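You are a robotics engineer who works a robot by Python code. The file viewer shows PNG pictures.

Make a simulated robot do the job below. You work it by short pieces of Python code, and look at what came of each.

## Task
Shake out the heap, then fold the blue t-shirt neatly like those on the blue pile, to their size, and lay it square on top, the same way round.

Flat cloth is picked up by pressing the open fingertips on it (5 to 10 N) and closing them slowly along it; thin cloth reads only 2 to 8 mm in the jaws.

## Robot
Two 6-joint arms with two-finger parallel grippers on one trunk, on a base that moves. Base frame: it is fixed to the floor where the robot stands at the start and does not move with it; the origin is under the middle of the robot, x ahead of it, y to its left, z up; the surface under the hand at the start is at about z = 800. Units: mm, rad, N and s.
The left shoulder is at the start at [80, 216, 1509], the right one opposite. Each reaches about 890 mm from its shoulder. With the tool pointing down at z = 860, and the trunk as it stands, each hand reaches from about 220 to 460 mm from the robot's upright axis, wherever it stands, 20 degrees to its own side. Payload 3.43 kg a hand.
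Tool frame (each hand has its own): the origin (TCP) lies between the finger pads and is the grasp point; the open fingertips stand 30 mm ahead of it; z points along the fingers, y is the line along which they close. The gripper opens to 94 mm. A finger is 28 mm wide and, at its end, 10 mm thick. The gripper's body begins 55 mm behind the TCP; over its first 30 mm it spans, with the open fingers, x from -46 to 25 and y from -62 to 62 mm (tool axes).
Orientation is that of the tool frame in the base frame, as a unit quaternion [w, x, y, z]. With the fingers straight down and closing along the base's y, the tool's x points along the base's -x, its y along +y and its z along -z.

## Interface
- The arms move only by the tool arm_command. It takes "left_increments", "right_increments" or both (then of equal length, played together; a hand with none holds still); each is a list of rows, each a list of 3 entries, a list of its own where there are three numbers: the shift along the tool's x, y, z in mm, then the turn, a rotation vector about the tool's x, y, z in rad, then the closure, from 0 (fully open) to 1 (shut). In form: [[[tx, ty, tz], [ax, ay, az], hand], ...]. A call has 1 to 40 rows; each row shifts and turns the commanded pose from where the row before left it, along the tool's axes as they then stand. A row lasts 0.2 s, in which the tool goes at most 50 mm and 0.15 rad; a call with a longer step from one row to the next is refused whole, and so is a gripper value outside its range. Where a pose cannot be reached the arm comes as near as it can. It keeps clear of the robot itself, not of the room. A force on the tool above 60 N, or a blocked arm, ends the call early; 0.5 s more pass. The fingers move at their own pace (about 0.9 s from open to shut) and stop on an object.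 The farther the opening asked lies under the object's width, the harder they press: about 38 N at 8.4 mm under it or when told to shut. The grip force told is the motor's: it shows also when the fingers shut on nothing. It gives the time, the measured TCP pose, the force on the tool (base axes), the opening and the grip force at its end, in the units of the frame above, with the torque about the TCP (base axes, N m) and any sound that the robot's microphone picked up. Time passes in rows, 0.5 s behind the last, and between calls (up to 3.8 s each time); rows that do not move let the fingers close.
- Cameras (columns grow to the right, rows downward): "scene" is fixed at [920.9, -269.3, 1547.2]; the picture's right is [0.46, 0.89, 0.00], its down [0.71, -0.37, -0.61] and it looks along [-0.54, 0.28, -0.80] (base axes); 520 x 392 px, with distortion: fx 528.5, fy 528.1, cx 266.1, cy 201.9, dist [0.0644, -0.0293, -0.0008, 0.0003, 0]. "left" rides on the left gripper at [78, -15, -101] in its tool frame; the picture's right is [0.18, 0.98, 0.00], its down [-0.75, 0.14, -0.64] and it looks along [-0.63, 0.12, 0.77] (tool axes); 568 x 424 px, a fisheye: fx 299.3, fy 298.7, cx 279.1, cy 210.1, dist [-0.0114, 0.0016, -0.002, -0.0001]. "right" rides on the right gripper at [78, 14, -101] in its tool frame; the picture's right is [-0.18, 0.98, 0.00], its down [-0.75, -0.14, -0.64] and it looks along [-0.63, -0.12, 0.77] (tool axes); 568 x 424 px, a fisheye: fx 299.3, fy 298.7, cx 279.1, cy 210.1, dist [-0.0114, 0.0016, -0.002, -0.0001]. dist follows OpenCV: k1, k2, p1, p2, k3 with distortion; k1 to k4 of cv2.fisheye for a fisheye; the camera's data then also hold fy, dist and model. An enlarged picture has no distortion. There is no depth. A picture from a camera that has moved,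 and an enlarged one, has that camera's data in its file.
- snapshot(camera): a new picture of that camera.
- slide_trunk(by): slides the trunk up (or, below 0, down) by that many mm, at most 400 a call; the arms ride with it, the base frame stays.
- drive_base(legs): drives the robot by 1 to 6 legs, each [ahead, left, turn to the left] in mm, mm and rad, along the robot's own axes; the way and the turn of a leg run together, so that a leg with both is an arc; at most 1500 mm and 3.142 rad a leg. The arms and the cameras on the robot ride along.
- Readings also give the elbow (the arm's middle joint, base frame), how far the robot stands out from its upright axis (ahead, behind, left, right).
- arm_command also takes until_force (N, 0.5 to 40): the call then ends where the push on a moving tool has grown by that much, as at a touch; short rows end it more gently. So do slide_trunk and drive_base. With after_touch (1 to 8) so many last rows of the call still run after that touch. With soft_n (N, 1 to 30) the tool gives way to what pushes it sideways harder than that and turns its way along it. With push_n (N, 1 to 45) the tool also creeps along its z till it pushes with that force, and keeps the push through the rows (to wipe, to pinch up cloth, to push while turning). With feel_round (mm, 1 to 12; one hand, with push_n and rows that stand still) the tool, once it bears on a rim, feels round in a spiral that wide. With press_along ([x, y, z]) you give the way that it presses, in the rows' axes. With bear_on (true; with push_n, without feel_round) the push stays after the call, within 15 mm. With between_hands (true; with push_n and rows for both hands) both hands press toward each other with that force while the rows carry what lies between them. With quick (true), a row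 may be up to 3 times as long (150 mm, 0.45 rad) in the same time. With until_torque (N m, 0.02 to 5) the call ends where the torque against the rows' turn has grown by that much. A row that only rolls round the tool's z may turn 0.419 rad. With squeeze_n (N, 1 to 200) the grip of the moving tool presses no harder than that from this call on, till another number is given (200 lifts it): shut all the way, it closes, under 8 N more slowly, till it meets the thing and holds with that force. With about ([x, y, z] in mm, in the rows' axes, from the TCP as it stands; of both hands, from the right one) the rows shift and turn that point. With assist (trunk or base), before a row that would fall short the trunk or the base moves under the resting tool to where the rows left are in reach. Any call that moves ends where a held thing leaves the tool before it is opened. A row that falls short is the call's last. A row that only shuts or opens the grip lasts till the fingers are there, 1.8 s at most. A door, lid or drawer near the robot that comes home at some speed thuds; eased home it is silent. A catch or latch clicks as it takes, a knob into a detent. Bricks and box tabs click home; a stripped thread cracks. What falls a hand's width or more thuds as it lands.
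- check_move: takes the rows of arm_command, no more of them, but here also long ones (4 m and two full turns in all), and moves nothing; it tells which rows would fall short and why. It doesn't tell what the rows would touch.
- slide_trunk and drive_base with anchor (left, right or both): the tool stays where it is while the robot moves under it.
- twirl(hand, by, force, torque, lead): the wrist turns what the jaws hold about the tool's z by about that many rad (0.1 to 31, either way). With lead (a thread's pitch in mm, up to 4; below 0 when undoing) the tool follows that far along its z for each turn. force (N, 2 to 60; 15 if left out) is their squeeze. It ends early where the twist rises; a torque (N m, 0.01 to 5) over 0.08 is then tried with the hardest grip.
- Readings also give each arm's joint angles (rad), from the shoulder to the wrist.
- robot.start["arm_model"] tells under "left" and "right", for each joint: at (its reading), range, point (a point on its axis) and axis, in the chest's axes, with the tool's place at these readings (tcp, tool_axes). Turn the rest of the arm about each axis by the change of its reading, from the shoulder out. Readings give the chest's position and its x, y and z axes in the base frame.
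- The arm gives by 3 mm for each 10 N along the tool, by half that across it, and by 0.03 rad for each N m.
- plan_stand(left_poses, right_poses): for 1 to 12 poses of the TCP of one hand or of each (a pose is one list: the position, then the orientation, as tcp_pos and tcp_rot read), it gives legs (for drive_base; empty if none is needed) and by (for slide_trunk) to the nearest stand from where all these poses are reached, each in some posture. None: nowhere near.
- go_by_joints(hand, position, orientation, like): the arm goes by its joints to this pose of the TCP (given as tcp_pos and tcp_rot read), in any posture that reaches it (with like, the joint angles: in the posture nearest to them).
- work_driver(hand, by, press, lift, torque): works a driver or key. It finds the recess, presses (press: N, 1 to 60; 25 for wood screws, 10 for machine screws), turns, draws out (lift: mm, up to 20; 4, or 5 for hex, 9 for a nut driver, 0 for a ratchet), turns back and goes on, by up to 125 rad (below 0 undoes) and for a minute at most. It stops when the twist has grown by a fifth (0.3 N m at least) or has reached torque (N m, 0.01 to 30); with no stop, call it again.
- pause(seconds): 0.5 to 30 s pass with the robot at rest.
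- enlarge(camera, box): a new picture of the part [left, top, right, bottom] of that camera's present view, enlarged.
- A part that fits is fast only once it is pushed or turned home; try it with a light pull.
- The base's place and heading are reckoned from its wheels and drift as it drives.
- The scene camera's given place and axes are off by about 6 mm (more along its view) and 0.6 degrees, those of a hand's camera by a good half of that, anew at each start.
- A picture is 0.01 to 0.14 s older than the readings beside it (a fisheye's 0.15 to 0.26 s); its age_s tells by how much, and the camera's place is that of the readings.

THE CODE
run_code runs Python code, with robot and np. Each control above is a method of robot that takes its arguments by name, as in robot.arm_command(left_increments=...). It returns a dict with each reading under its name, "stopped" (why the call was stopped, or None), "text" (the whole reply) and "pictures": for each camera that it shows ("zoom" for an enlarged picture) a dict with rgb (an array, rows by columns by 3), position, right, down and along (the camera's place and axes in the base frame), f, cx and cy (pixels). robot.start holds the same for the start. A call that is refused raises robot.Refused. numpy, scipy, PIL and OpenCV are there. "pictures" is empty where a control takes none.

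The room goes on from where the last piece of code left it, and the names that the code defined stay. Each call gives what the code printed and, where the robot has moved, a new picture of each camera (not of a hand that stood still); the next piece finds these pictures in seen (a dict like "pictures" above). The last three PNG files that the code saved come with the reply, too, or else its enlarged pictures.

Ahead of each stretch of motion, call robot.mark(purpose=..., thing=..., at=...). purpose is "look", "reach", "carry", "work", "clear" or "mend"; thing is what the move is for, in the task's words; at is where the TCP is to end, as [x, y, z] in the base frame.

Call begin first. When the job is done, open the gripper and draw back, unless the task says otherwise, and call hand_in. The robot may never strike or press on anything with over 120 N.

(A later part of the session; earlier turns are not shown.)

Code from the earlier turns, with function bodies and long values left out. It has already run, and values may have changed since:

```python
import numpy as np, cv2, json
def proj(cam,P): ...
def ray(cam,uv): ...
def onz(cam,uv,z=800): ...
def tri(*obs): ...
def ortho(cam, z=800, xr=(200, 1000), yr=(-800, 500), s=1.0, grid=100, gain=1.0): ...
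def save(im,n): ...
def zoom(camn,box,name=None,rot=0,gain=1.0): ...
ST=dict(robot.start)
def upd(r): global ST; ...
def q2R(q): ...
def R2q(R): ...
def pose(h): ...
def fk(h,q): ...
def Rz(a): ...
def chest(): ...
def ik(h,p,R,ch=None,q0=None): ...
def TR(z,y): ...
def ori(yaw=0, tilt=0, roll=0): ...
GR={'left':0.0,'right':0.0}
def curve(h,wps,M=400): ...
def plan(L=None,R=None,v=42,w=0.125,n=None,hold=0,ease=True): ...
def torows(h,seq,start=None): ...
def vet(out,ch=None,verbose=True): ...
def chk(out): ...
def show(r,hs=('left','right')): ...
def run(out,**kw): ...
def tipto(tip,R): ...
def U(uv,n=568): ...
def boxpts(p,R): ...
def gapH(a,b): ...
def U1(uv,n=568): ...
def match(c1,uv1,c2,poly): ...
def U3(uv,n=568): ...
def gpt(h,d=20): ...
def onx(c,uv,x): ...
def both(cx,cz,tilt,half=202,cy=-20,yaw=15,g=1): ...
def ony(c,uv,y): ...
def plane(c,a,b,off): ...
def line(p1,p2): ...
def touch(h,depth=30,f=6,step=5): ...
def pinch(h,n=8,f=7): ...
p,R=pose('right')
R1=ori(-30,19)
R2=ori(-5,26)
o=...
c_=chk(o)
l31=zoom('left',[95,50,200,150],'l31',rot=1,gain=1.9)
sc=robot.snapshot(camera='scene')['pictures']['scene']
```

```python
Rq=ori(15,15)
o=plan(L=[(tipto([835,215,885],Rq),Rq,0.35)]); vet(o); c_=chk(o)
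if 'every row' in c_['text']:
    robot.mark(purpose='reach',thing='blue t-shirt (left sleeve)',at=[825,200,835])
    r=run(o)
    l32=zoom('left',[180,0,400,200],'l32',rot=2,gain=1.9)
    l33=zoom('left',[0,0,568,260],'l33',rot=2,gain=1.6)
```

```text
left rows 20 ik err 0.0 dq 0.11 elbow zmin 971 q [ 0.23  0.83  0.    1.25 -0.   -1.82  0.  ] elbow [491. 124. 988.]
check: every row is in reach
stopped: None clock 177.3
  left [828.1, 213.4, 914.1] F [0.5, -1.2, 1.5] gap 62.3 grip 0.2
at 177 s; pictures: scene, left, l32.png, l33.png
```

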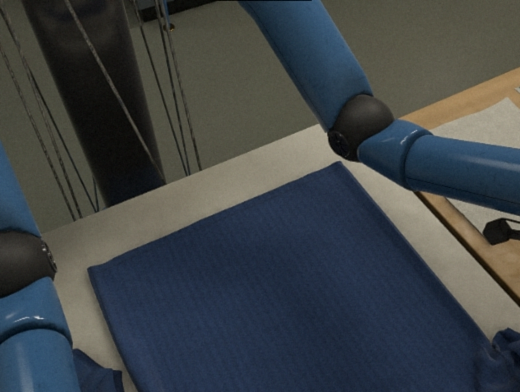

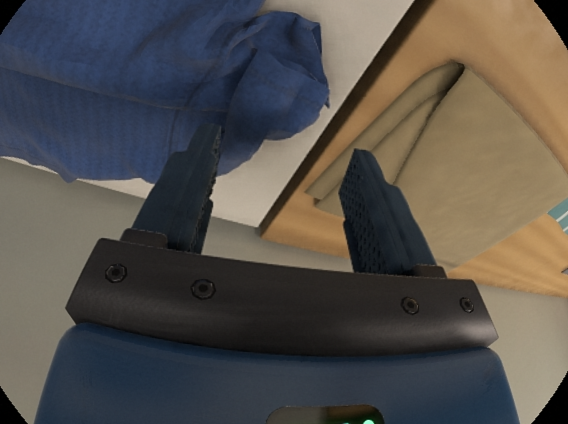

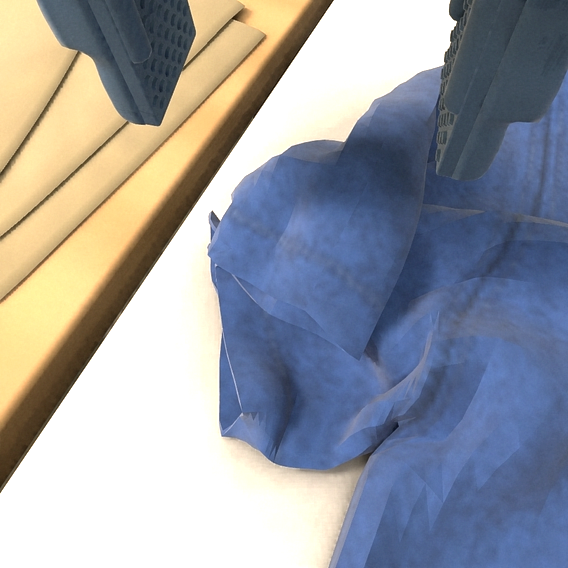

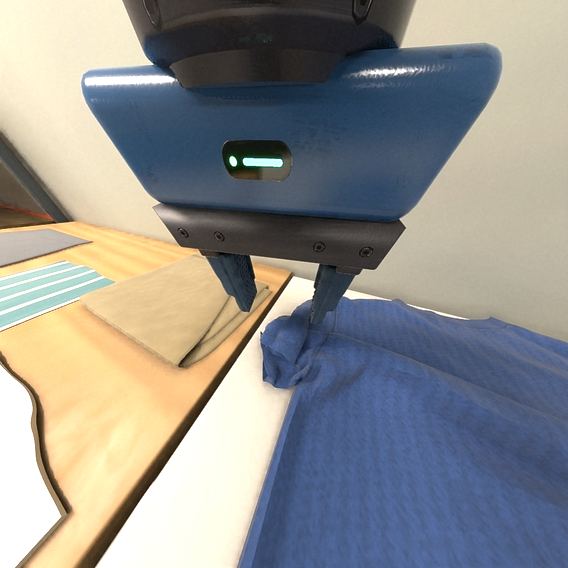

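```python
for a,b in [((362,358),(408,340)),((210,255),(222,348)),((221,434),(292,487)),((212,212),(157,308)),((398,425),(436,372)),((424,200),(410,172)),((243,413),(325,450))]:
    print(a,tri((l32,U(a)),(l31,U1(b))))
edge31=[U1(p) for p in [(408,340),(418,280),(418,220),(405,165),(380,95),(350,10)]]
for uv in [(362,358),(385,305),(408,255),(424,200)]: print(uv,match(l32,U(uv),l31,edge31))
l34=zoom('left',[225,20,335,130],'l34',rot=2,gain=2.2)
```

```text
(362, 358) (array([812.37775818, 186.77043402, 817.73094968]), [0.9646286388469909, 0.9646286388470253])
(210, 255) (array([819.07657568, 240.17702719, 818.43640056]), [1.1435366781736118, 1.1435366781737126])
(221, 434) (array([785.95442245, 216.19722384, 797.98292474]), [1.231856090704757, 1.2318560907048617])
(212, 212) (array([837.88626968, 253.25015681, 806.46437278]), [0.19354744792640607, 0.19354744792622264])
(398, 425) (array([806.12438808, 172.84486951, 804.75897879]), [0.4468176428029842, 0.44681764280296554])
(424, 200) (array([859.21464959, 185.09936448, 830.82677908]), [0.9037633607479755, 0.9037633607476232])
(243, 413) (array([789.82390817, 210.93445654, 809.63539341]), [1.5652269996313513, 1.5652269996311494])
(362, 358) (array([812.4, 186.8, 817.7]), 1.0, array([227., 408.]))
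(385, 305) (array([823.6, 185.7, 825.5]), 0.1, array([273., 416.]))
(408, 255) (array([838.8, 184.3, 829.2]), 0.0, array([328., 418.]))
(424, 200) (array([858.1, 185.4, 830.9]), 0.0, array([389., 408.]))
at 177 s; pictures: l34.png
```

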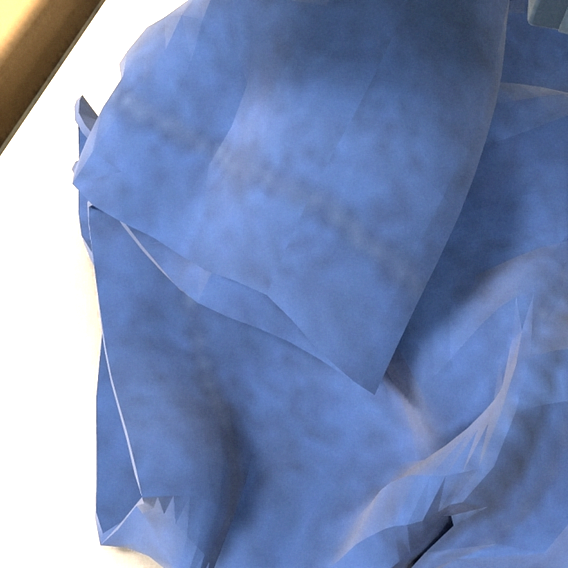

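```python
Rq=ori(0,9)
tq=np.array([838,200,813.5])
o=plan(L=[(tipto(tq+[0,0,30],Rq),Rq,0.47),(tipto(tq,Rq),Rq,0.47)],v=22); 
p,R,_=o['left'][-1]; o['left']+=[(p,R,g) for g in (0.47,0.56,0.66,0.76,0.88,1,1,1,1)]
vet(o); r=run(o)
l35=zoom('left',[170,40,400,270],'l35',rot=2,gain=2.0)
```

```text
left rows 16 ik err 0.0 dq 0.09 elbow zmin 989 q [ 0.22  0.85  0.    1.01  0.04 -1.7  -0.24] elbow [496. 123. 992.]
stopped: None clock 186.6
  left [833.6, 199.5, 843.2] F [1.0, -1.1, 1.6] gap 4.3 grip 12.7
at 187 s; pictures: scene, left, l35.png
```

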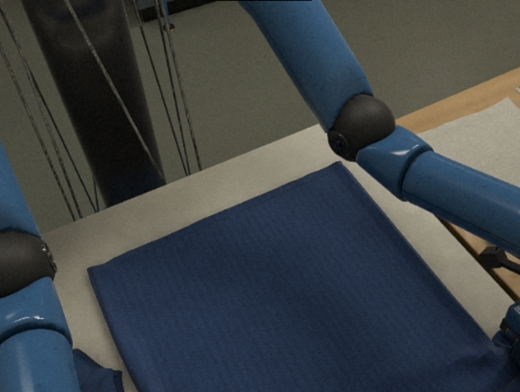

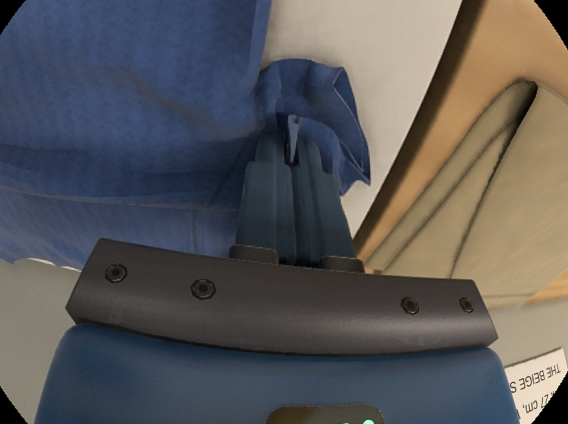

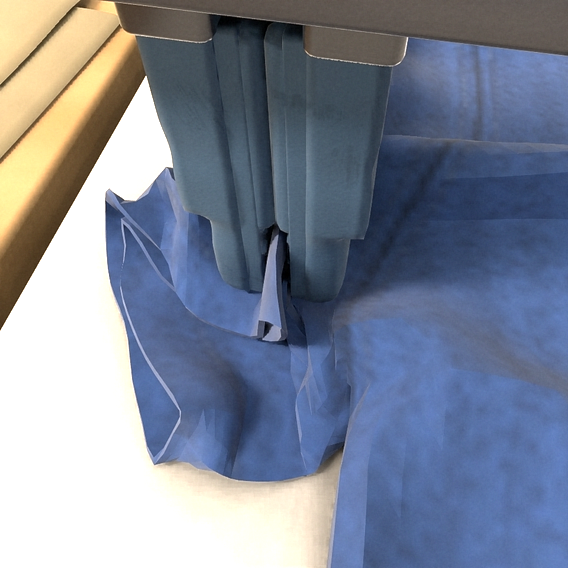

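```python
Ra=ori(8,16,28); Rb=ori(18,28,68)
o=plan(L=[(tipto([855,222,868],Ra),Ra,1),(tipto([908,292,866],Rb),Rb,1)],v=26); vet(o); c_=chk(o)
if 'every row' in c_['text']:
    robot.mark(purpose='mend',thing='blue t-shirt (spread the left sleeve)',at=tipto([908,292,866],Rb).tolist())
    r=run(o)
    l36=zoom('left',[0,0,400,300],'l36',rot=1,gain=1.7)
    r36=zoom('right',[200,0,568,330],'r36',rot=2,gain=1.8)
```

```text
left rows 11 ik err 0.0 dq 0.12 elbow zmin 992 q [ 0.31  0.94  0.    0.91  0.01 -1.36 -1.21] elbow [ 505.  154. 1021.]
check: every row is in reach
stopped: None clock 189.2
  left [895.5, 285.0, 892.4] F [0.5, -9.6, -0.1] gap 4.3 grip 12.5
at 190 s; pictures: scene, right, left, l36.png, r36.png
```

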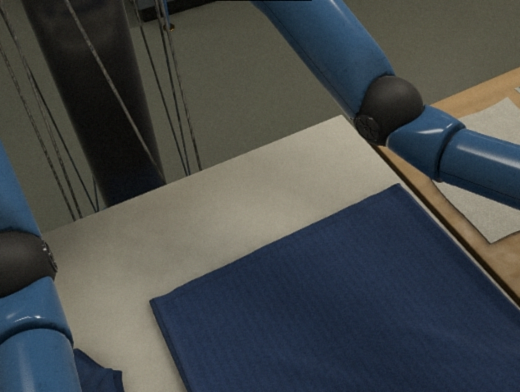

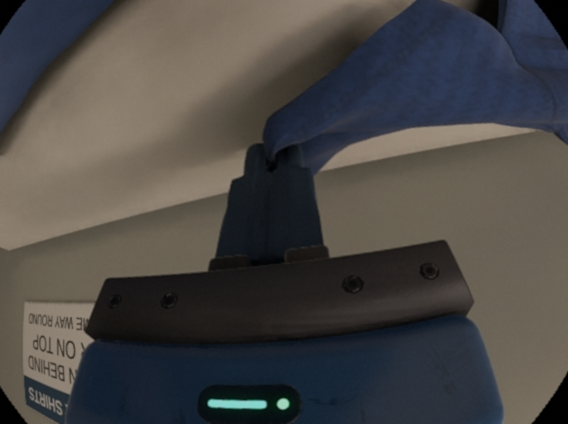

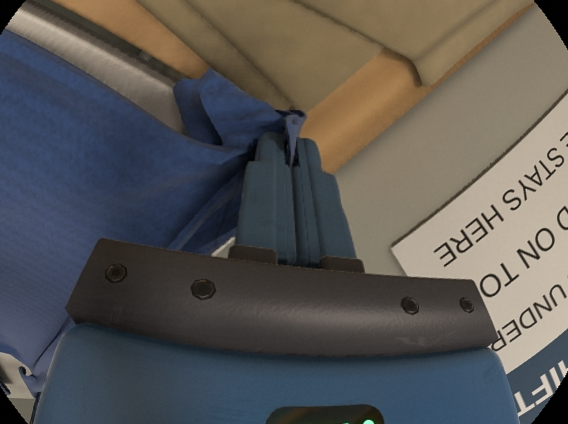

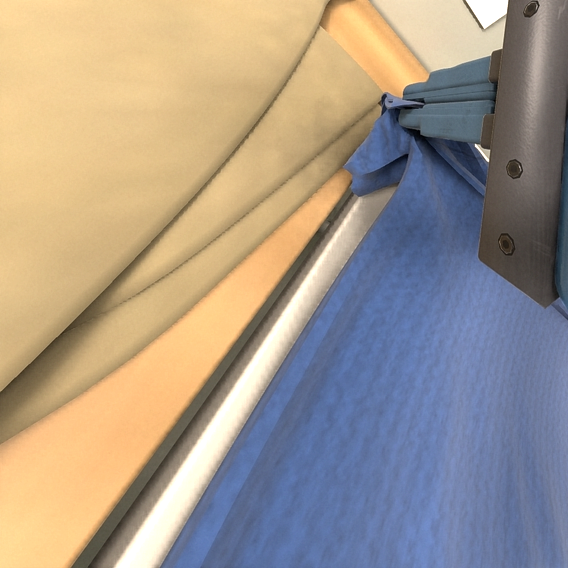

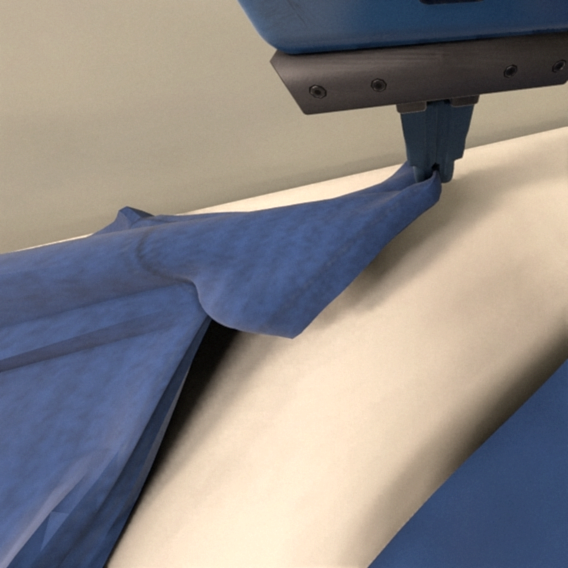

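```python
Ra=ori(16,26,45)
o=plan(L=[(tipto([900,250,840],Ra),Ra,1),(tipto([895,232,816],Ra),Ra,1)],v=22)
p,R,_=o['left'][-1]; o['left']+=[(p,R,0.45)]*4+[(p+[0,0,z],R,0.45) for z in (10,26,44,55)]
vet(o)
robot.mark(purpose='mend',thing='blue t-shirt (let go of the double pinch)',at=o['left'][-1][0].tolist())
r=run(o)
l37=zoom('left',[100,0,450,270],'l37',rot=2,gain=1.7)
r37=zoom('right',[200,0,568,330],'r37',rot=2,gain=1.8)
```

```text
left rows 16 ik err 0.0 dq 0.11 elbow zmin 984 q [ 0.23  0.86  0.    1.1  -0.01 -1.5  -0.76] elbow [498. 126. 997.]
stopped: None clock 194.1
  left [882.1, 231.0, 897.6] F [-1.3, -1.4, -1.1] gap 51.5 grip 0.1
at 194 s; pictures: scene, right, left, l37.png, r37.png
```

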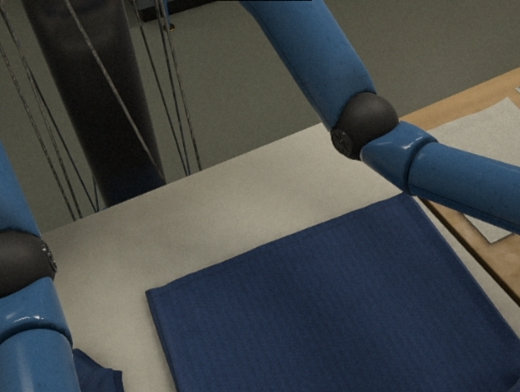

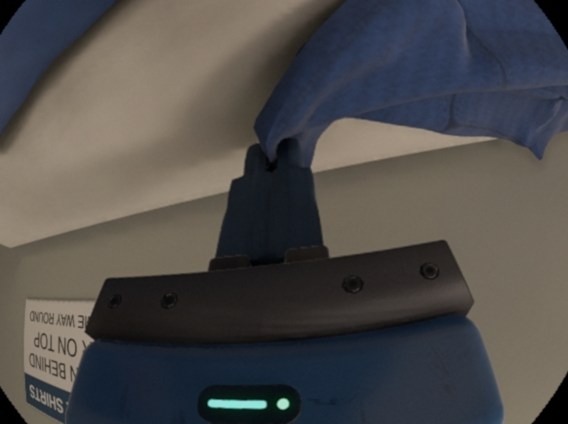

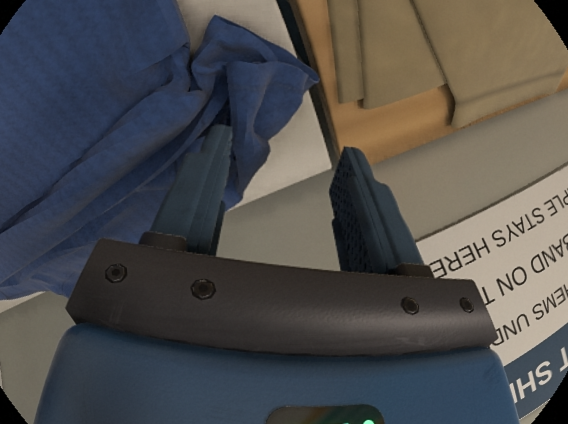

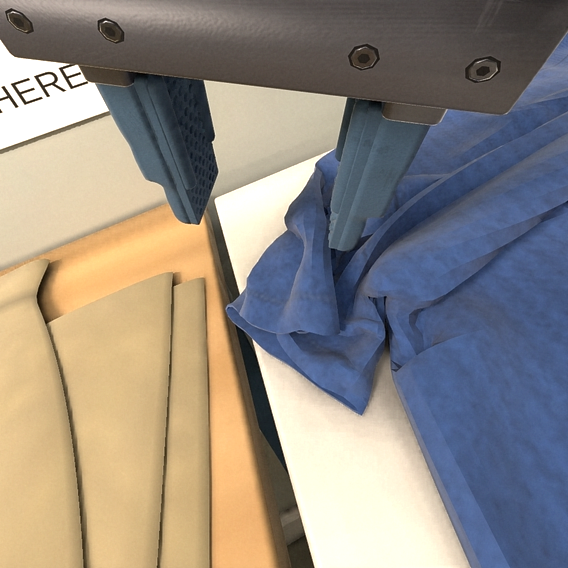

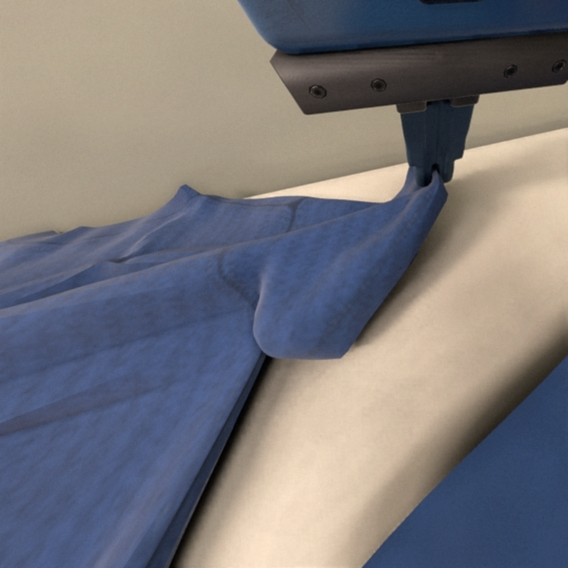

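```python
sc=seen['scene']
A=onz(sc,(147,291),803);B=onz(sc,(405,194),803); print(A,B,np.linalg.norm(A-B))
hm=(A+B)/2+np.array([-5,18,0]); print(hm)
Rh=ori(-4,32)
th=np.array([hm[0]+22,hm[1],800.])
o=plan(L=[([760,160,960],ori(8,30,25),0.48),(tipto(th+[20,5,75],ori(-4,36)),ori(-4,36),0.5),(tipto(th+[0,0,32],Rh),Rh,0.5)]); vet(o); c_=chk(o); print(ik('left',tipto(th,Rh),Rh)[:2])
```

```text
[ 488.54124969 -254.52681038  803.        ] [517.10983794 218.77399696 803.        ] 474.16222799643674
[4.97825544e+02 1.23593288e-01 8.03000000e+02]
left rows 16 ik err 22.3 dq 0.19 elbow zmin 840 q [-0.24 -0.27  0.    2.57 -0.08 -1.75  0.11] elbow [147.  63. 845.]
check: left hand would fall short: row 9, 14 (row 9: joint 5 at its end (1 is at the shoulder); short by 42.0 mm and 0.035 rad; the last pose is in reach with the trunk moved by 50.0 mm; with assist the robot looks for a place from which the rows are in reach)
(array([-0.23922972, -0.35713172,  0.        ,  2.52340115, -0.0767718 ,
       -1.61251672,  0.12023732]), 2.528235700719592e-13)
at 194 s; pictures: scene
```

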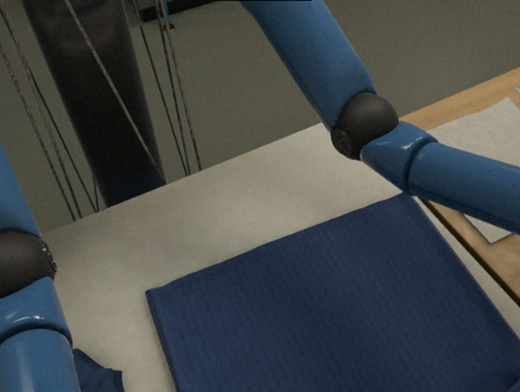

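```python
R2=ori(-15,36); pr2=tipto([895,-352,868],R2)
for cz in (1300,1340,1380):
    ch=(134,-168,cz,1.4)
    out=[round(ik('right',pr2,R2,ch)[1],1)]
    for x in (520,420,320):
        q,e,pts=ik('left',[x,-10,835],ori(0,0,90),ch,[0,0,0,2,0,-2,-1.5]); out.append((round(e,1),np.round(pts[3]).tolist(),round(q[5],2)))
    q,e,pts=ik('right',pr2-[200,0,0],R2,ch); out.append((round(e,1),np.round(pts[3]).tolist()))
    print(cz,out)
```

```text
1300 [0.0, (1.8, [221.0, 47.0, 936.0], np.float64(-2.01)), (0.0, [126.0, 73.0, 946.0], np.float64(-1.98)), (0.0, [42.0, 139.0, 989.0], np.float64(-1.85)), (0.0, [270.0, -372.0, 940.0])]
1340 [0.0, (0.0, [212.0, 49.0, 976.0], np.float64(-1.89)), (0.0, [116.0, 76.0, 989.0], np.float64(-1.85)), (0.0, [38.0, 141.0, 1031.0], np.float64(-1.71)), (0.0, [258.0, -374.0, 978.0])]
1380 [0.0, (0.0, [207.0, 50.0, 1016.0], np.float64(-1.76)), (0.0, [112.0, 77.0, 1030.0], np.float64(-1.72)), (0.0, [39.0, 140.0, 1070.0], np.float64(-1.59)), (0.0, [250.0, -376.0, 1017.0])]
at 194 s; pictures: none, as the robot has not moved
```

```python
q,e,_=ik('right',*pose('right'),(134,-168,1330,1.4)); print(q,e)
if e<0.5 and q[3]>0.2:
    robot.mark(purpose='reach',thing='blue t-shirt (hem, to draw it back flat)',at=[515,0,835])
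    r=upd(robot.slide_trunk(by=126,anchor='right')); show(r); print(ST['chest position'])
    Rh=ori(-3,0,90)
    th=np.array([hm[0]+12,hm[1],800.])
    o=plan(L=[([640,80,960],ori(0,12,75),0.35),(tipto(th+[0,0,45],Rh),Rh,0.32)]); vet(o); c_=chk(o)
    if 'every row' in c_['text']:
        r=run(o)
        c=robot.snapshot(camera='left')['pictures']['left']
        save(ortho(c,z=803,xr=(350,750),yr=(-300,150),s=2,grid=50,gain=1.5),'o_left')
```

```text
[-0.00594556  0.88373495  0.          0.62716584 -0.06285796 -1.06267837
  0.13261325] 2.6727522415954975e-11
stopped: None clock 196.4
  left [882.0, 231.1, 1022.9] F [-0.4, -0.9, -0.9] gap 51.5 grip 0.1
  right [926.6, -371.3, 887.7] F [0.4, 0.2, 0.1] gap 3.4 grip 27.7
[133.8, -167.8, 1329.9]
left rows 15 ik err 14.2 dq 0.16 elbow zmin 966 q [-0.19 -0.1   0.    2.14  0.   -2.01 -1.46] elbow [207.  50. 966.]
check: left hand would fall short: row 9, 10 (row 9: joint 5 at its end (1 is at the shoulder); short by 36.0 mm and 0.105 rad; the last pose is in reach with the trunk moved by 50.0 mm; with assist the robot looks for a place from which the rows are in reach)
at 197 s; pictures: scene, left
```

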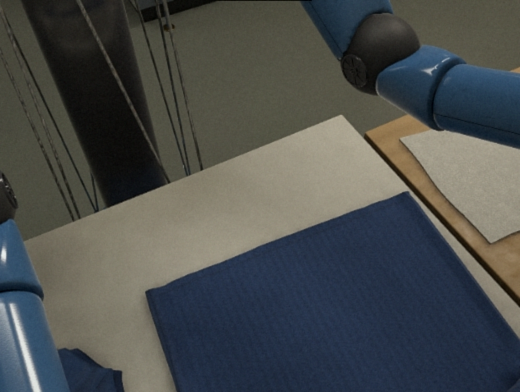

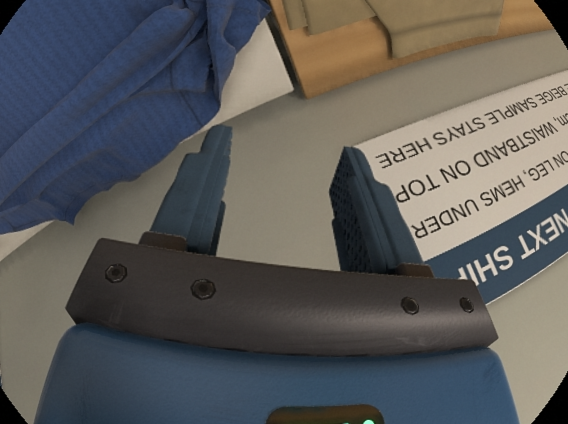

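```python
Rh=ori(-3,3,90)
o=plan(L=[([660,90,930],ori(4,24,70),0.38),([545,15,880],ori(-2,12,88),0.33),(tipto(th+[0,0,26],Rh),Rh,0.32)]); vet(o); c_=chk(o)
if 'every row' in c_['text']:
    r=run(o)
    c=robot.snapshot(camera='left')['pictures']['left']
    save(ortho(c,z=803,xr=(350,750),yr=(-300,150),s=2,grid=50,gain=1.5),'o_left')
```

```text
left rows 16 ik err 0.0 dq 0.15 elbow zmin 966 q [-0.19 -0.13  0.    2.12 -0.01 -1.94 -1.46] elbow [196.  52. 966.]
check: every row is in reach
stopped: None clock 200.4
  left [507.9, -1.7, 856.8] F [1.6, 0.7, 0.5] gap 62.6 grip 0.0
at 200 s; pictures: scene, left, o_left.png
```

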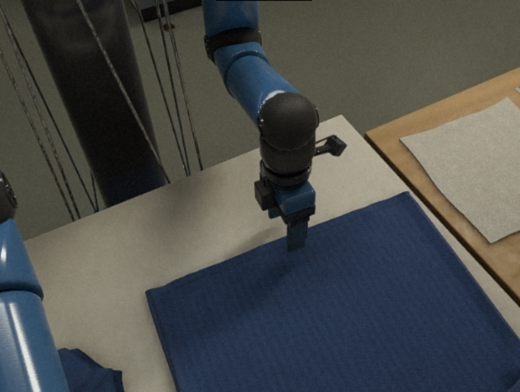

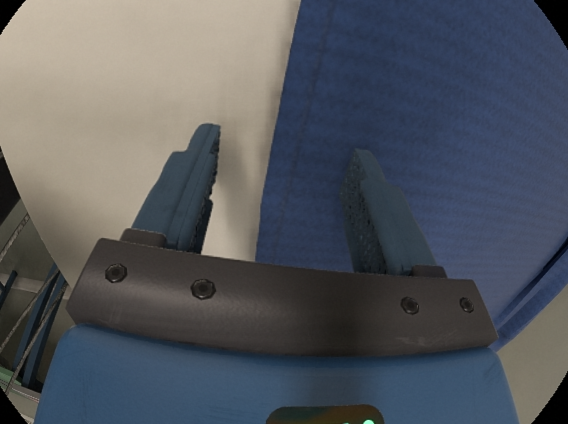

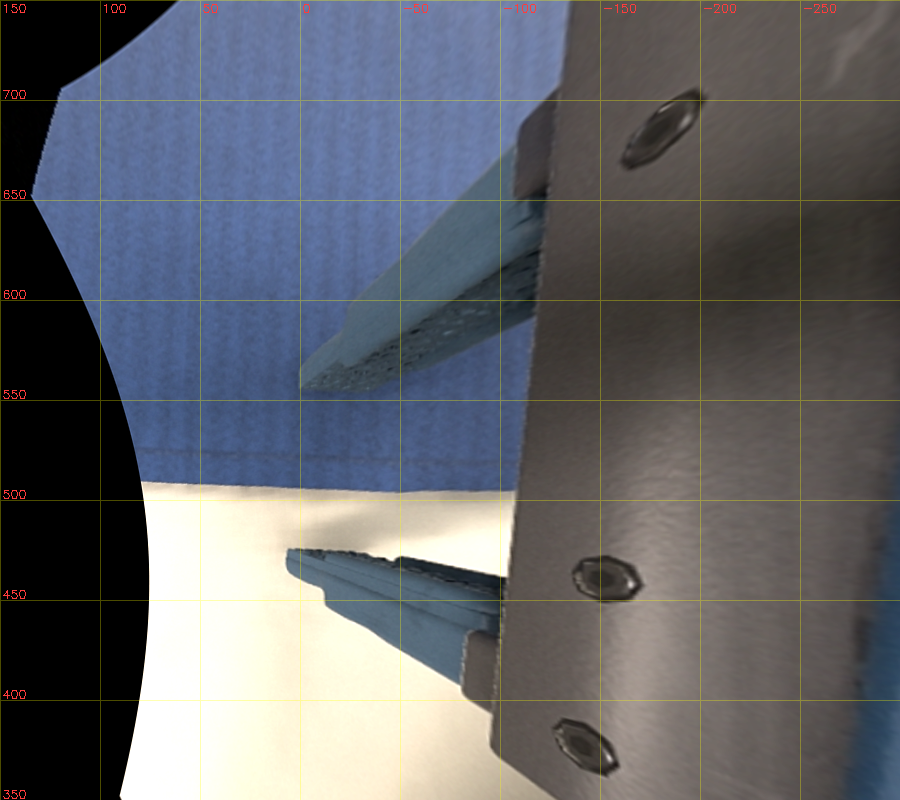

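```python
p,R=pose('left'); ft=p+30*R[:,2]+36*R[:,1]; real=onz(seen['scene'],(295,249),ft[2]); print('finger',ft,'scene says',real,'offset',ft-real)
off=ft-real; yc=((A+B)/2+off)[1]; print(yc)
Rh=ori(-2,0,90)
o=plan(L=[([520,yc,843],Rh,0.32)],v=15); vet(o); r=run(o)
r=touch('left',20,step=4); r=pinch('left')
```

```text
finger [545.3710034   -3.61162112 828.7238605 ] scene says [541.49464165 -20.46914139 828.7238605 ] offset [ 3.87636175 16.85752028  0.        ]
-1.0188864366016972
left rows 4 ik err 0.0 dq 0.04 elbow zmin 966 q [-0.19 -0.08  0.    2.03  0.   -1.95 -1.44] elbow [215.  49. 966.]
stopped: None clock 201.6
  left [520.0, -0.2, 843.2] F [-0.4, -1.3, 0.0] gap 62.6 grip 0.1
stopped: stopped in row 5 (left hand): the force on the tool changed by as much as was asked; the commanded pose now lies on the row's line, as far along as the tool got clock 203.0
  left [520.5, -0.6, 832.9] F [0.6, 0.8, 0.9] gap 65.1 grip 0.0
stopped: None clock 211.8
  left [521.0, -0.4, 832.4] F [1.6, -0.1, 7.3] gap 7.8 grip 4.1
at 212 s; pictures: scene, left
```

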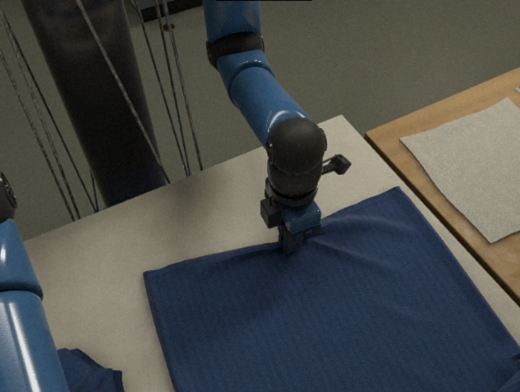

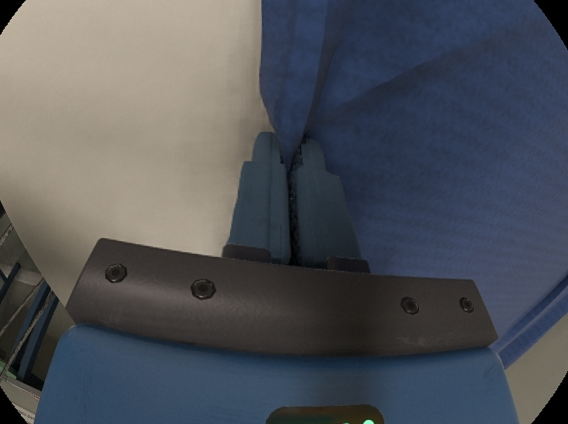

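```python
R2=ori(-22,20)
o=plan(L=[([500,-3,840],Rh,1),([345,-22,840],ori(0,0,90),1)],R=[(tipto([935,-372,868],ori(-7,26)),ori(-7,26),1),(tipto([835,-362,875],R2),R2,1)],v=22); vet(o); c_=chk(o)
if 'every row' in c_['text']:
    robot.mark(purpose='mend',thing='blue t-shirt (draw it back flat)',at=[345,-22,840])
    r=run(o)
    r38=zoom('right',[200,0,568,330],'r38',rot=2,gain=1.8)
    l38=zoom('left',[400,0,568,424],'l38',rot=1,gain=1.8)
    save(ortho(robot.snapshot(camera='scene')['pictures']['scene'],z=803,xr=(250,900),yr=(-450,400),s=1.2,grid=50,gain=1.7),'p1')
```

```text
left rows 12 ik err 0.0 dq 0.06 elbow zmin 966 q [-0.5  -0.56  0.    2.38  0.   -1.82 -1.09] elbow [  64.  124. 1004.]
right rows 12 ik err 0.0 dq 0.08 elbow zmin 1047 q [-0.07  0.58  0.    1.26 -0.16 -1.53  0.46] elbow [ 446. -361. 1047.]
check: every row is in reach
stopped: None clock 214.5
  left [344.9, -22.4, 838.3] F [2.8, -0.3, 0.3] gap 3.7 grip 32.9
  right [825.8, -357.6, 903.3] F [-0.7, 1.9, -0.2] gap 3.4 grip 27.5
at 215 s; pictures: scene, right, left, r38.png, l38.png, p1.png
```

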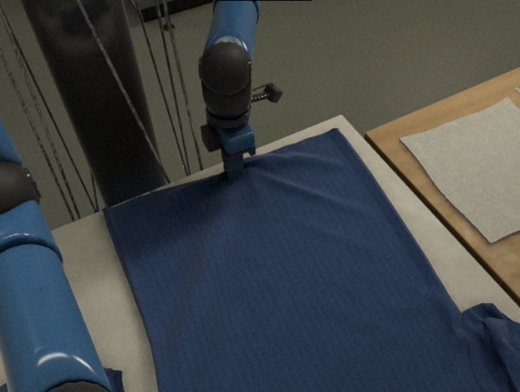

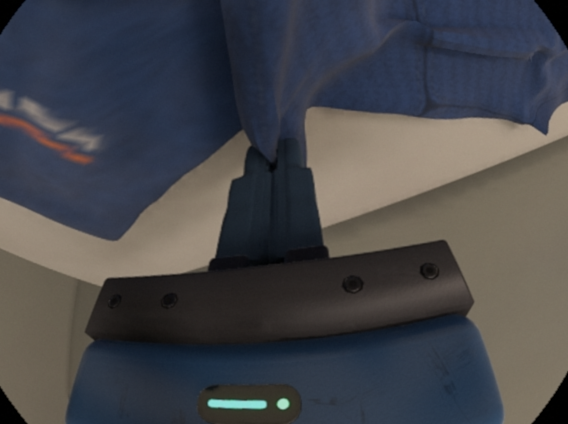

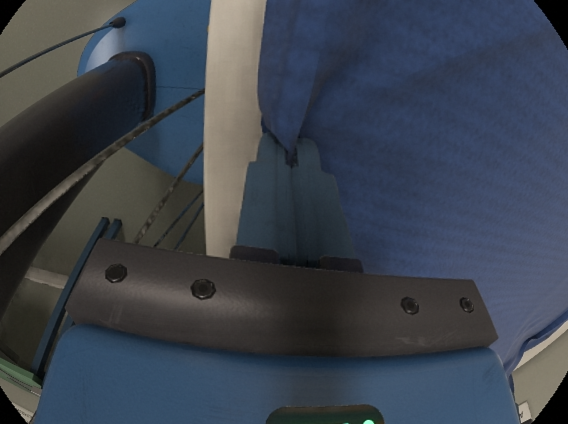

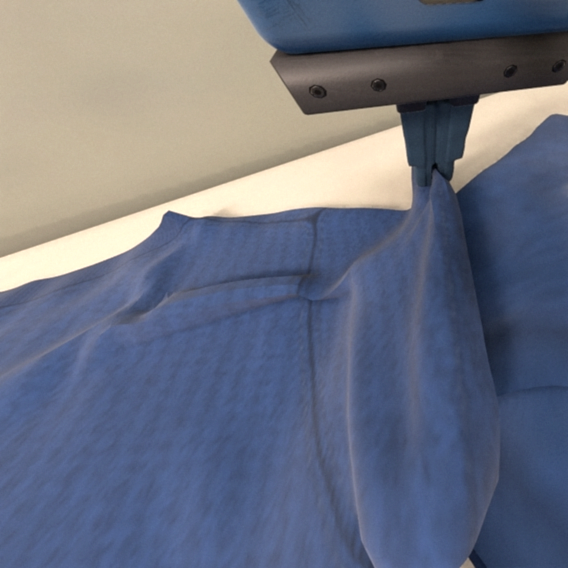

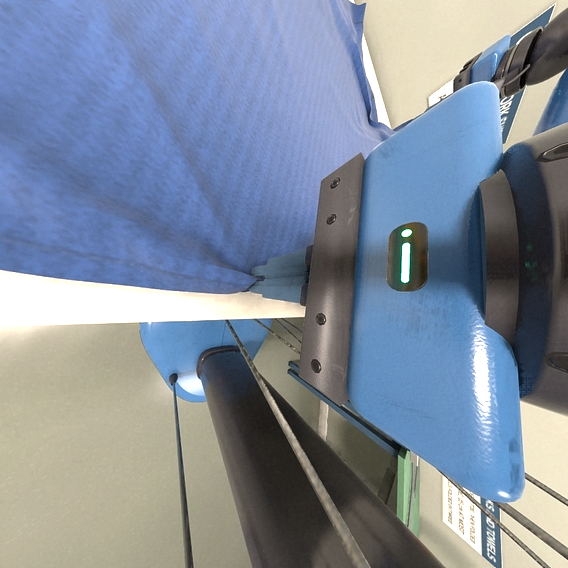

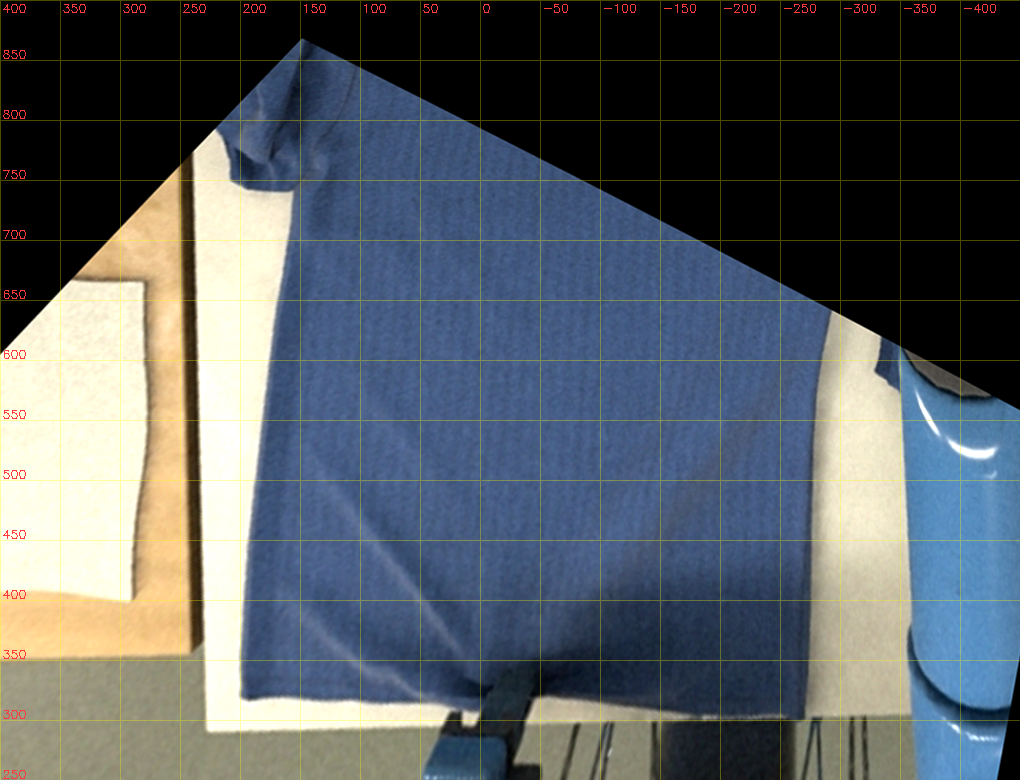

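```python
for uv in [(165,212),(190,217),(322,210),(310,300),(360,562),(0,290)]:
    print(uv,[np.round(onz(r38,U(uv),z)[:2]) for z in (805,815,825)])
def trychk(h,wps):
    o=plan(**{'L' if h=='left' else 'R':wps}); vet(o); return chk(o)
c_=trychk('left',[([345,-22,880],ori(0,0,90),0.4),([350,-150,890],ori(0,0,140),0.4),([348,-250,835],ori(0,0,183),0.4)])
c_=trychk('left',[([345,-22,880],ori(0,0,90),0.4),([350,-150,890],ori(0,0,40),0.4),([348,-250,835],ori(0,0,3),0.4)])
```

```text
(165, 212) [array([1017., -126.]), array([1000., -137.]), array([ 983., -148.])]
(190, 217) [array([ 990., -154.]), array([ 975., -163.]), array([ 959., -172.])]
(322, 210) [array([ 918., -275.]), array([ 907., -277.]), array([ 895., -279.])]
(310, 300) [array([ 836., -258.]), array([ 829., -261.]), array([ 823., -264.])]
(360, 562) [array([ 737., -267.]), array([ 736., -270.]), array([ 736., -272.])]
(0, 290) [array([982., -45.]), array([967., -60.]), array([952., -76.])]
left rows 19 ik err 12.9 dq 0.09 elbow zmin 966 q [-1.16 -0.05  0.    1.97  0.   -1.92 -2.06] elbow [217.  32. 966.]
check: left hand would fall short: row 7, 8, 9, 11 (row 7: joint 5 at its end (1 is at the shoulder); short by 20.0 mm and 0.105 rad; no clear posture reaches the last pose from here; it does with the base -100.0 mm ahead and 0.0 to the left; it does with the tool turned by [-0.262, 0.017, 0.0] rad about the base axes; with assist the robot looks for a place from which the rows are in reach)
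left rows 18 ik err 12.9 dq 0.18 elbow zmin 966 q [-1.16 -0.05  0.    1.97  0.   -1.92  1.08] elbow [217.  32. 966.]
check: left hand would fall short: row 7, 9, 11, 15, 16, 17, 18 (row 7: joint 5 at its end (1 is at the shoulder); short by 20.0 mm and 0.105 rad; no clear posture reaches the last pose from here; it does with the base -100.0 mm ahead and 0.0 to the left; it does with the tool turned by [-0.262, 0.017, 0.0] rad about the base axes; with assist the robot looks for a place from which the rows are in reach)
at 215 s; pictures: scene
```

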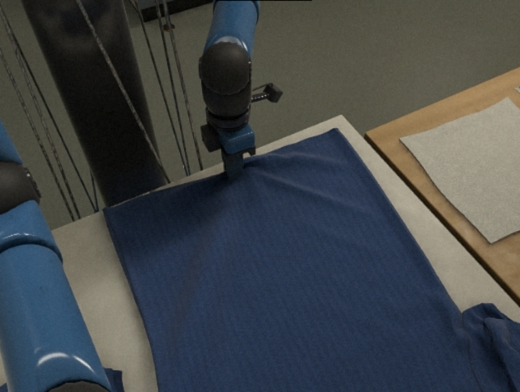

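```python
cl=seen['left']; sc=seen['scene']
bo=np.array([134,-168,0.]); offS=np.array([4,17,0.])
pl_=plane(cl,(5,243),(203,90),bo)
for nm,a,b in [('a',(160,0),(201,170)),('b',(137,0),(187,175)),('c',(75,0),(165,182)),('d',(152,0),(191,173))]:
    print(nm); line(pl_,plane(sc,a,b,bo-offS))
print('rear anchor',np.round(onz(cl,(120,22),200)-bo),np.round(onz(cl,(120,22),260)-bo),'column foot',np.round(onz(cl,(155,88),200)-bo))
```

```text
a
200 [239. 121.]
500 [165. 121.]
800 [ 92. 121.]
1100 [ 18. 121.]
b
200 [216. 104.]
500 [137. 100.]
800 [58. 96.]
1100 [-21.  92.]
c
200 [235. 118.]
500 [107.  78.]
800 [-20.  38.]
1100 [-148.   -2.]
d
200 [203.  94.]
500 [137. 100.]
800 [ 71. 106.]
1100 [  6. 112.]
rear anchor [-198.  151.  200.] [-166.  157.  260.] column foot [-90. -30. 200.]
at 215 s; pictures: none, as the robot has not moved
```

```python
def segd(a,b,c,d):
    t=np.linspace(0,1,12)[:,None]; return np.linalg.norm((a+(b-a)*t)[:,None]-(c+(d-c)*t)[None],axis=2).min()
def armgap(pl,Rl,pr,Rr,ch,ql=None,qr=None):
    q1,e1,A=ik('left',pl,Rl,ch,ql); q2,e2,B=ik('right',pr,Rr,ch,qr)
    A=[A[1],A[3],A[5],np.array(pl)]; B=[B[1],B[3],B[5],np.array(pr)]
    return round(e1,1),round(e2,1),round(min(segd(A[i],A[i+1],B[j],B[j+1]) for i in range(3) for j in range(3))),round(q2[3],2),round(q1[5],2)
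def emu(ch,L=None,R=None):
    # ask check_move about poses as they would stand from another place of the chest
    c0=chest(); D=Rz(c0[3]-ch[3]); kw={}
    for h,s in(('left',L),('right',R)):
        if s: kw[h+'_increments']=torows(h,[(D@(np.array(p,float)-ch[:3])+c0[:3],D@Q,GR[h]) for p,Q in s])
    return robot.check_move(**kw)['text'][:420]
Rs=ori(-25,20); Re=ori(33,38)
for ch in [(115,-300,1330,20),(115,-330,1330,25),(115,-280,1330,25),(115,-280,1330,30),(115,-250,1330,20),(115,-330,1300,25)]:
    print(ch,armgap([430,-252,833],ori(-3,8),tipto([820,-365,875],Rs),Rs,ch,[-1,0,0,2,0,-1.9,1]),armgap([438,-120,845],ori(-3,8),tipto([805,0,822],Re),Re,ch,[-1,0,0,2,0,-1.9,1]))
```

```text
(115, -300, 1330, 20) (0.0, 0.0, 175, np.float64(1.46), np.float64(-1.78)) (0.0, 0.0, 160, np.float64(0.73), np.float64(-1.81))
(115, -330, 1330, 25) (0.0, 0.0, 188, np.float64(1.5), np.float64(-1.78)) (0.0, 0.0, 169, np.float64(0.72), np.float64(-1.81))
(115, -280, 1330, 25) (0.0, 0.0, 157, np.float64(1.56), np.float64(-1.77)) (0.0, 0.0, 152, np.float64(1.0), np.float64(-1.81))
(115, -280, 1330, 30) (0.0, 0.0, 149, np.float64(1.63), np.float64(-1.76)) (0.0, 0.0, 149, np.float64(1.12), np.float64(-1.8))
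(115, -250, 1330, 20) (0.0, 0.0, 145, np.float64(1.52), np.float64(-1.78)) (0.0, 0.0, 142, np.float64(0.99), np.float64(-1.81))
(115, -330, 1300, 25) (0.0, 0.0, 186, np.float64(1.56), np.float64(-1.87)) (0.0, 0.0, 166, np.float64(0.86), np.float64(-1.9))
at 215 s; pictures: none, as the robot has not moved
```

```python
ch=(115,-340,1330,27)
print(armgap([430,-252,833],ori(-3,8),tipto([820,-365,875],Rs),Rs,ch,[-1,0,0,2,0,-1.9,1]),armgap([438,-120,845],ori(-3,8),tipto([805,0,822],Re),Re,ch,[-1,0,0,2,0,-1.9,1]))
print(emu(ch,L=[([470,-150,900],ori(-3,14)),([430,-252,833],ori(-3,0)),([434,-185,890],ori(-3,8)),([438,-120,845],ori(-3,5))],
  R=[(tipto([820,-365,875],Rs),Rs),(tipto([820,-365,875],Rs),Rs),(tipto([810,-190,950],ori(5,30)),ori(5,30)),(tipto([805,0,822],Re),Re)]))
p,R=pose('left')
o={'left':[(p,R,0.42)]*4+[(p+[0,0,z],R,0.42) for z in (6,18,32,42)]}
robot.mark(purpose='clear',thing='blue t-shirt (hem)',at=o['left'][-1][0].tolist())
r=run(o)
save(ortho(robot.snapshot(camera='scene')['pictures']['scene'],z=803,xr=(250,900),yr=(-450,400),s=1.2,grid=50,gain=1.7),'p1')
```

```text
(0.0, 0.0, 191, np.float64(1.52), np.float64(-1.77)) (0.0, 0.0, 171, np.float64(0.73), np.float64(-1.81))
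every row is in reach
stopped: None clock 217.9
  left [344.6, -22.2, 879.8] F [0.9, -0.2, 0.5] gap 54.2 grip 0.1
at 218 s; pictures: scene, left, p1.png
```

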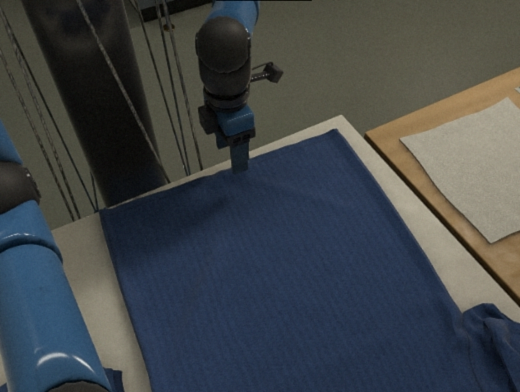

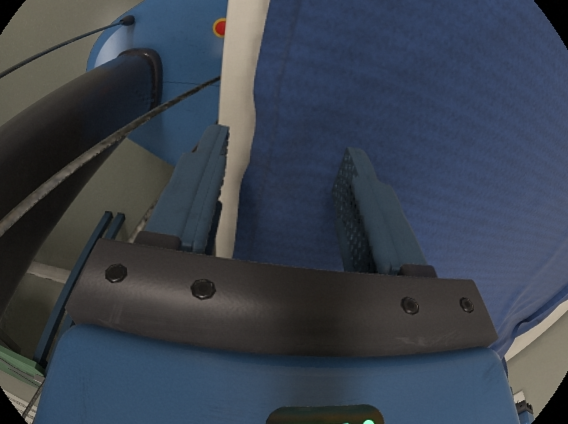

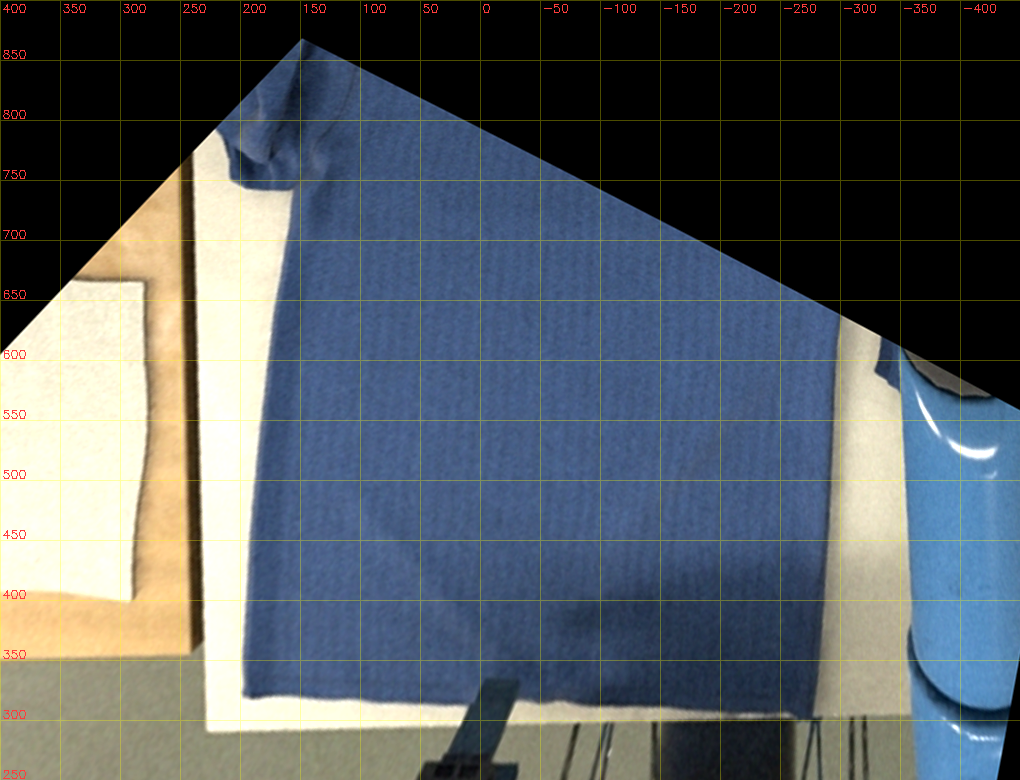

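```python
def legto(x,y,hd):
    c=chest(); th=np.radians(hd-c[3]); v=Rz(-c[3]-np.degrees(th)/2)@np.array([x-c[0],y-c[1],0])
    if abs(th)>1e-3: v=v/(np.sin(th/2)/(th/2))
    return [float(v[0]),float(v[1]),float(th)]
lg=legto(115,-340,27); print(lg)
robot.mark(purpose='reach',thing='blue t-shirt (right side edge by the hem)',at=[430,-255,833])
r=upd(robot.drive_base(legs=[lg],anchor='right')); show(r); print(chest(),ST['robot x, y, heading'])
r39=zoom('right',[200,0,568,330],'r39',rot=2,gain=1.8)
```

```text
[-60.84128508996597, -163.72538715555015, 0.4472363064332509]
stopped: None clock 222.2
  left [244.4, -118.1, 879.6] F [0.3, -0.7, 0.3] gap 54.2 grip 0.1
  right [827.2, -360.6, 902.4] F [-0.1, 2.5, 1.2] gap 3.4 grip 27.4
(116.6, -340.1, 1329.7, np.float64(26.795668006639982)) [116.5, -338.5, 0.467]
at 222 s; pictures: scene, left, r39.png
```

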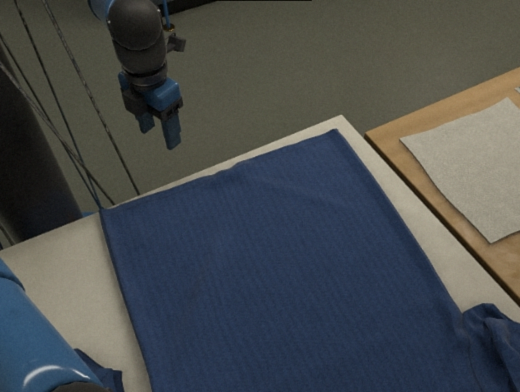

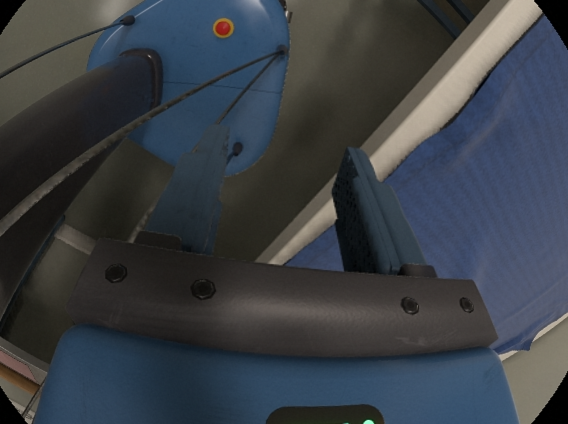

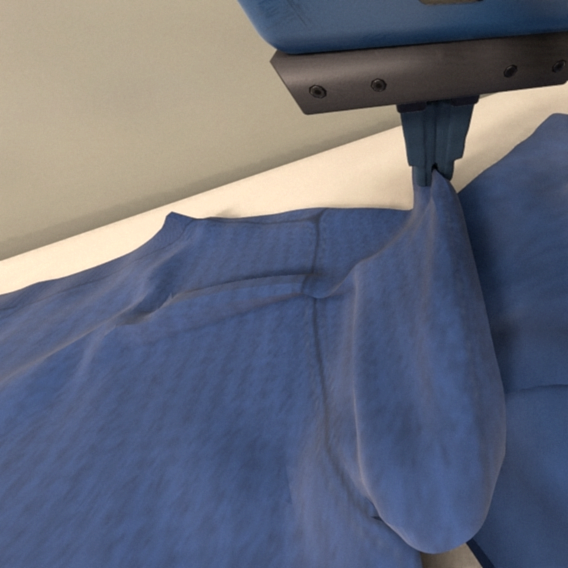

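```python
Rn=ori(-3,0)
o=plan(L=[([350,-170,895],ori(-30,8),0.4),(tipto([422,-261,850],ori(-3,8)),ori(-3,8),0.4)]); vet(o); c_=chk(o)
if 'every row' in c_['text']:
    r=run(o)
    c=robot.snapshot(camera='left')['pictures']['left']; sc=robot.snapshot(camera='scene')['pictures']['scene']
    save(ortho(c,z=803,xr=(250,900),yr=(-450,400),s=1.2,grid=50,gain=1.5),'o_left')
    save(ortho(sc,z=803,xr=(250,900),yr=(-450,400),s=1.2,grid=50,gain=1.7),'p1')
    l40=zoom('left',[0,0,568,260],'l40',rot=2,gain=1.6)
```

```text
left rows 13 ik err 0.0 dq 0.16 elbow zmin 966 q [-0.93 -0.01  0.    2.06 -0.06 -1.93  0.38] elbow [ 122. -127.  967.]
check: every row is in reach
stopped: None clock 225.3
  left [417.8, -260.8, 879.8] F [0.0, 1.0, 1.2] gap 57.4 grip 0.1
at 225 s; pictures: scene, left, o_left.png, p1.png, l40.png
```

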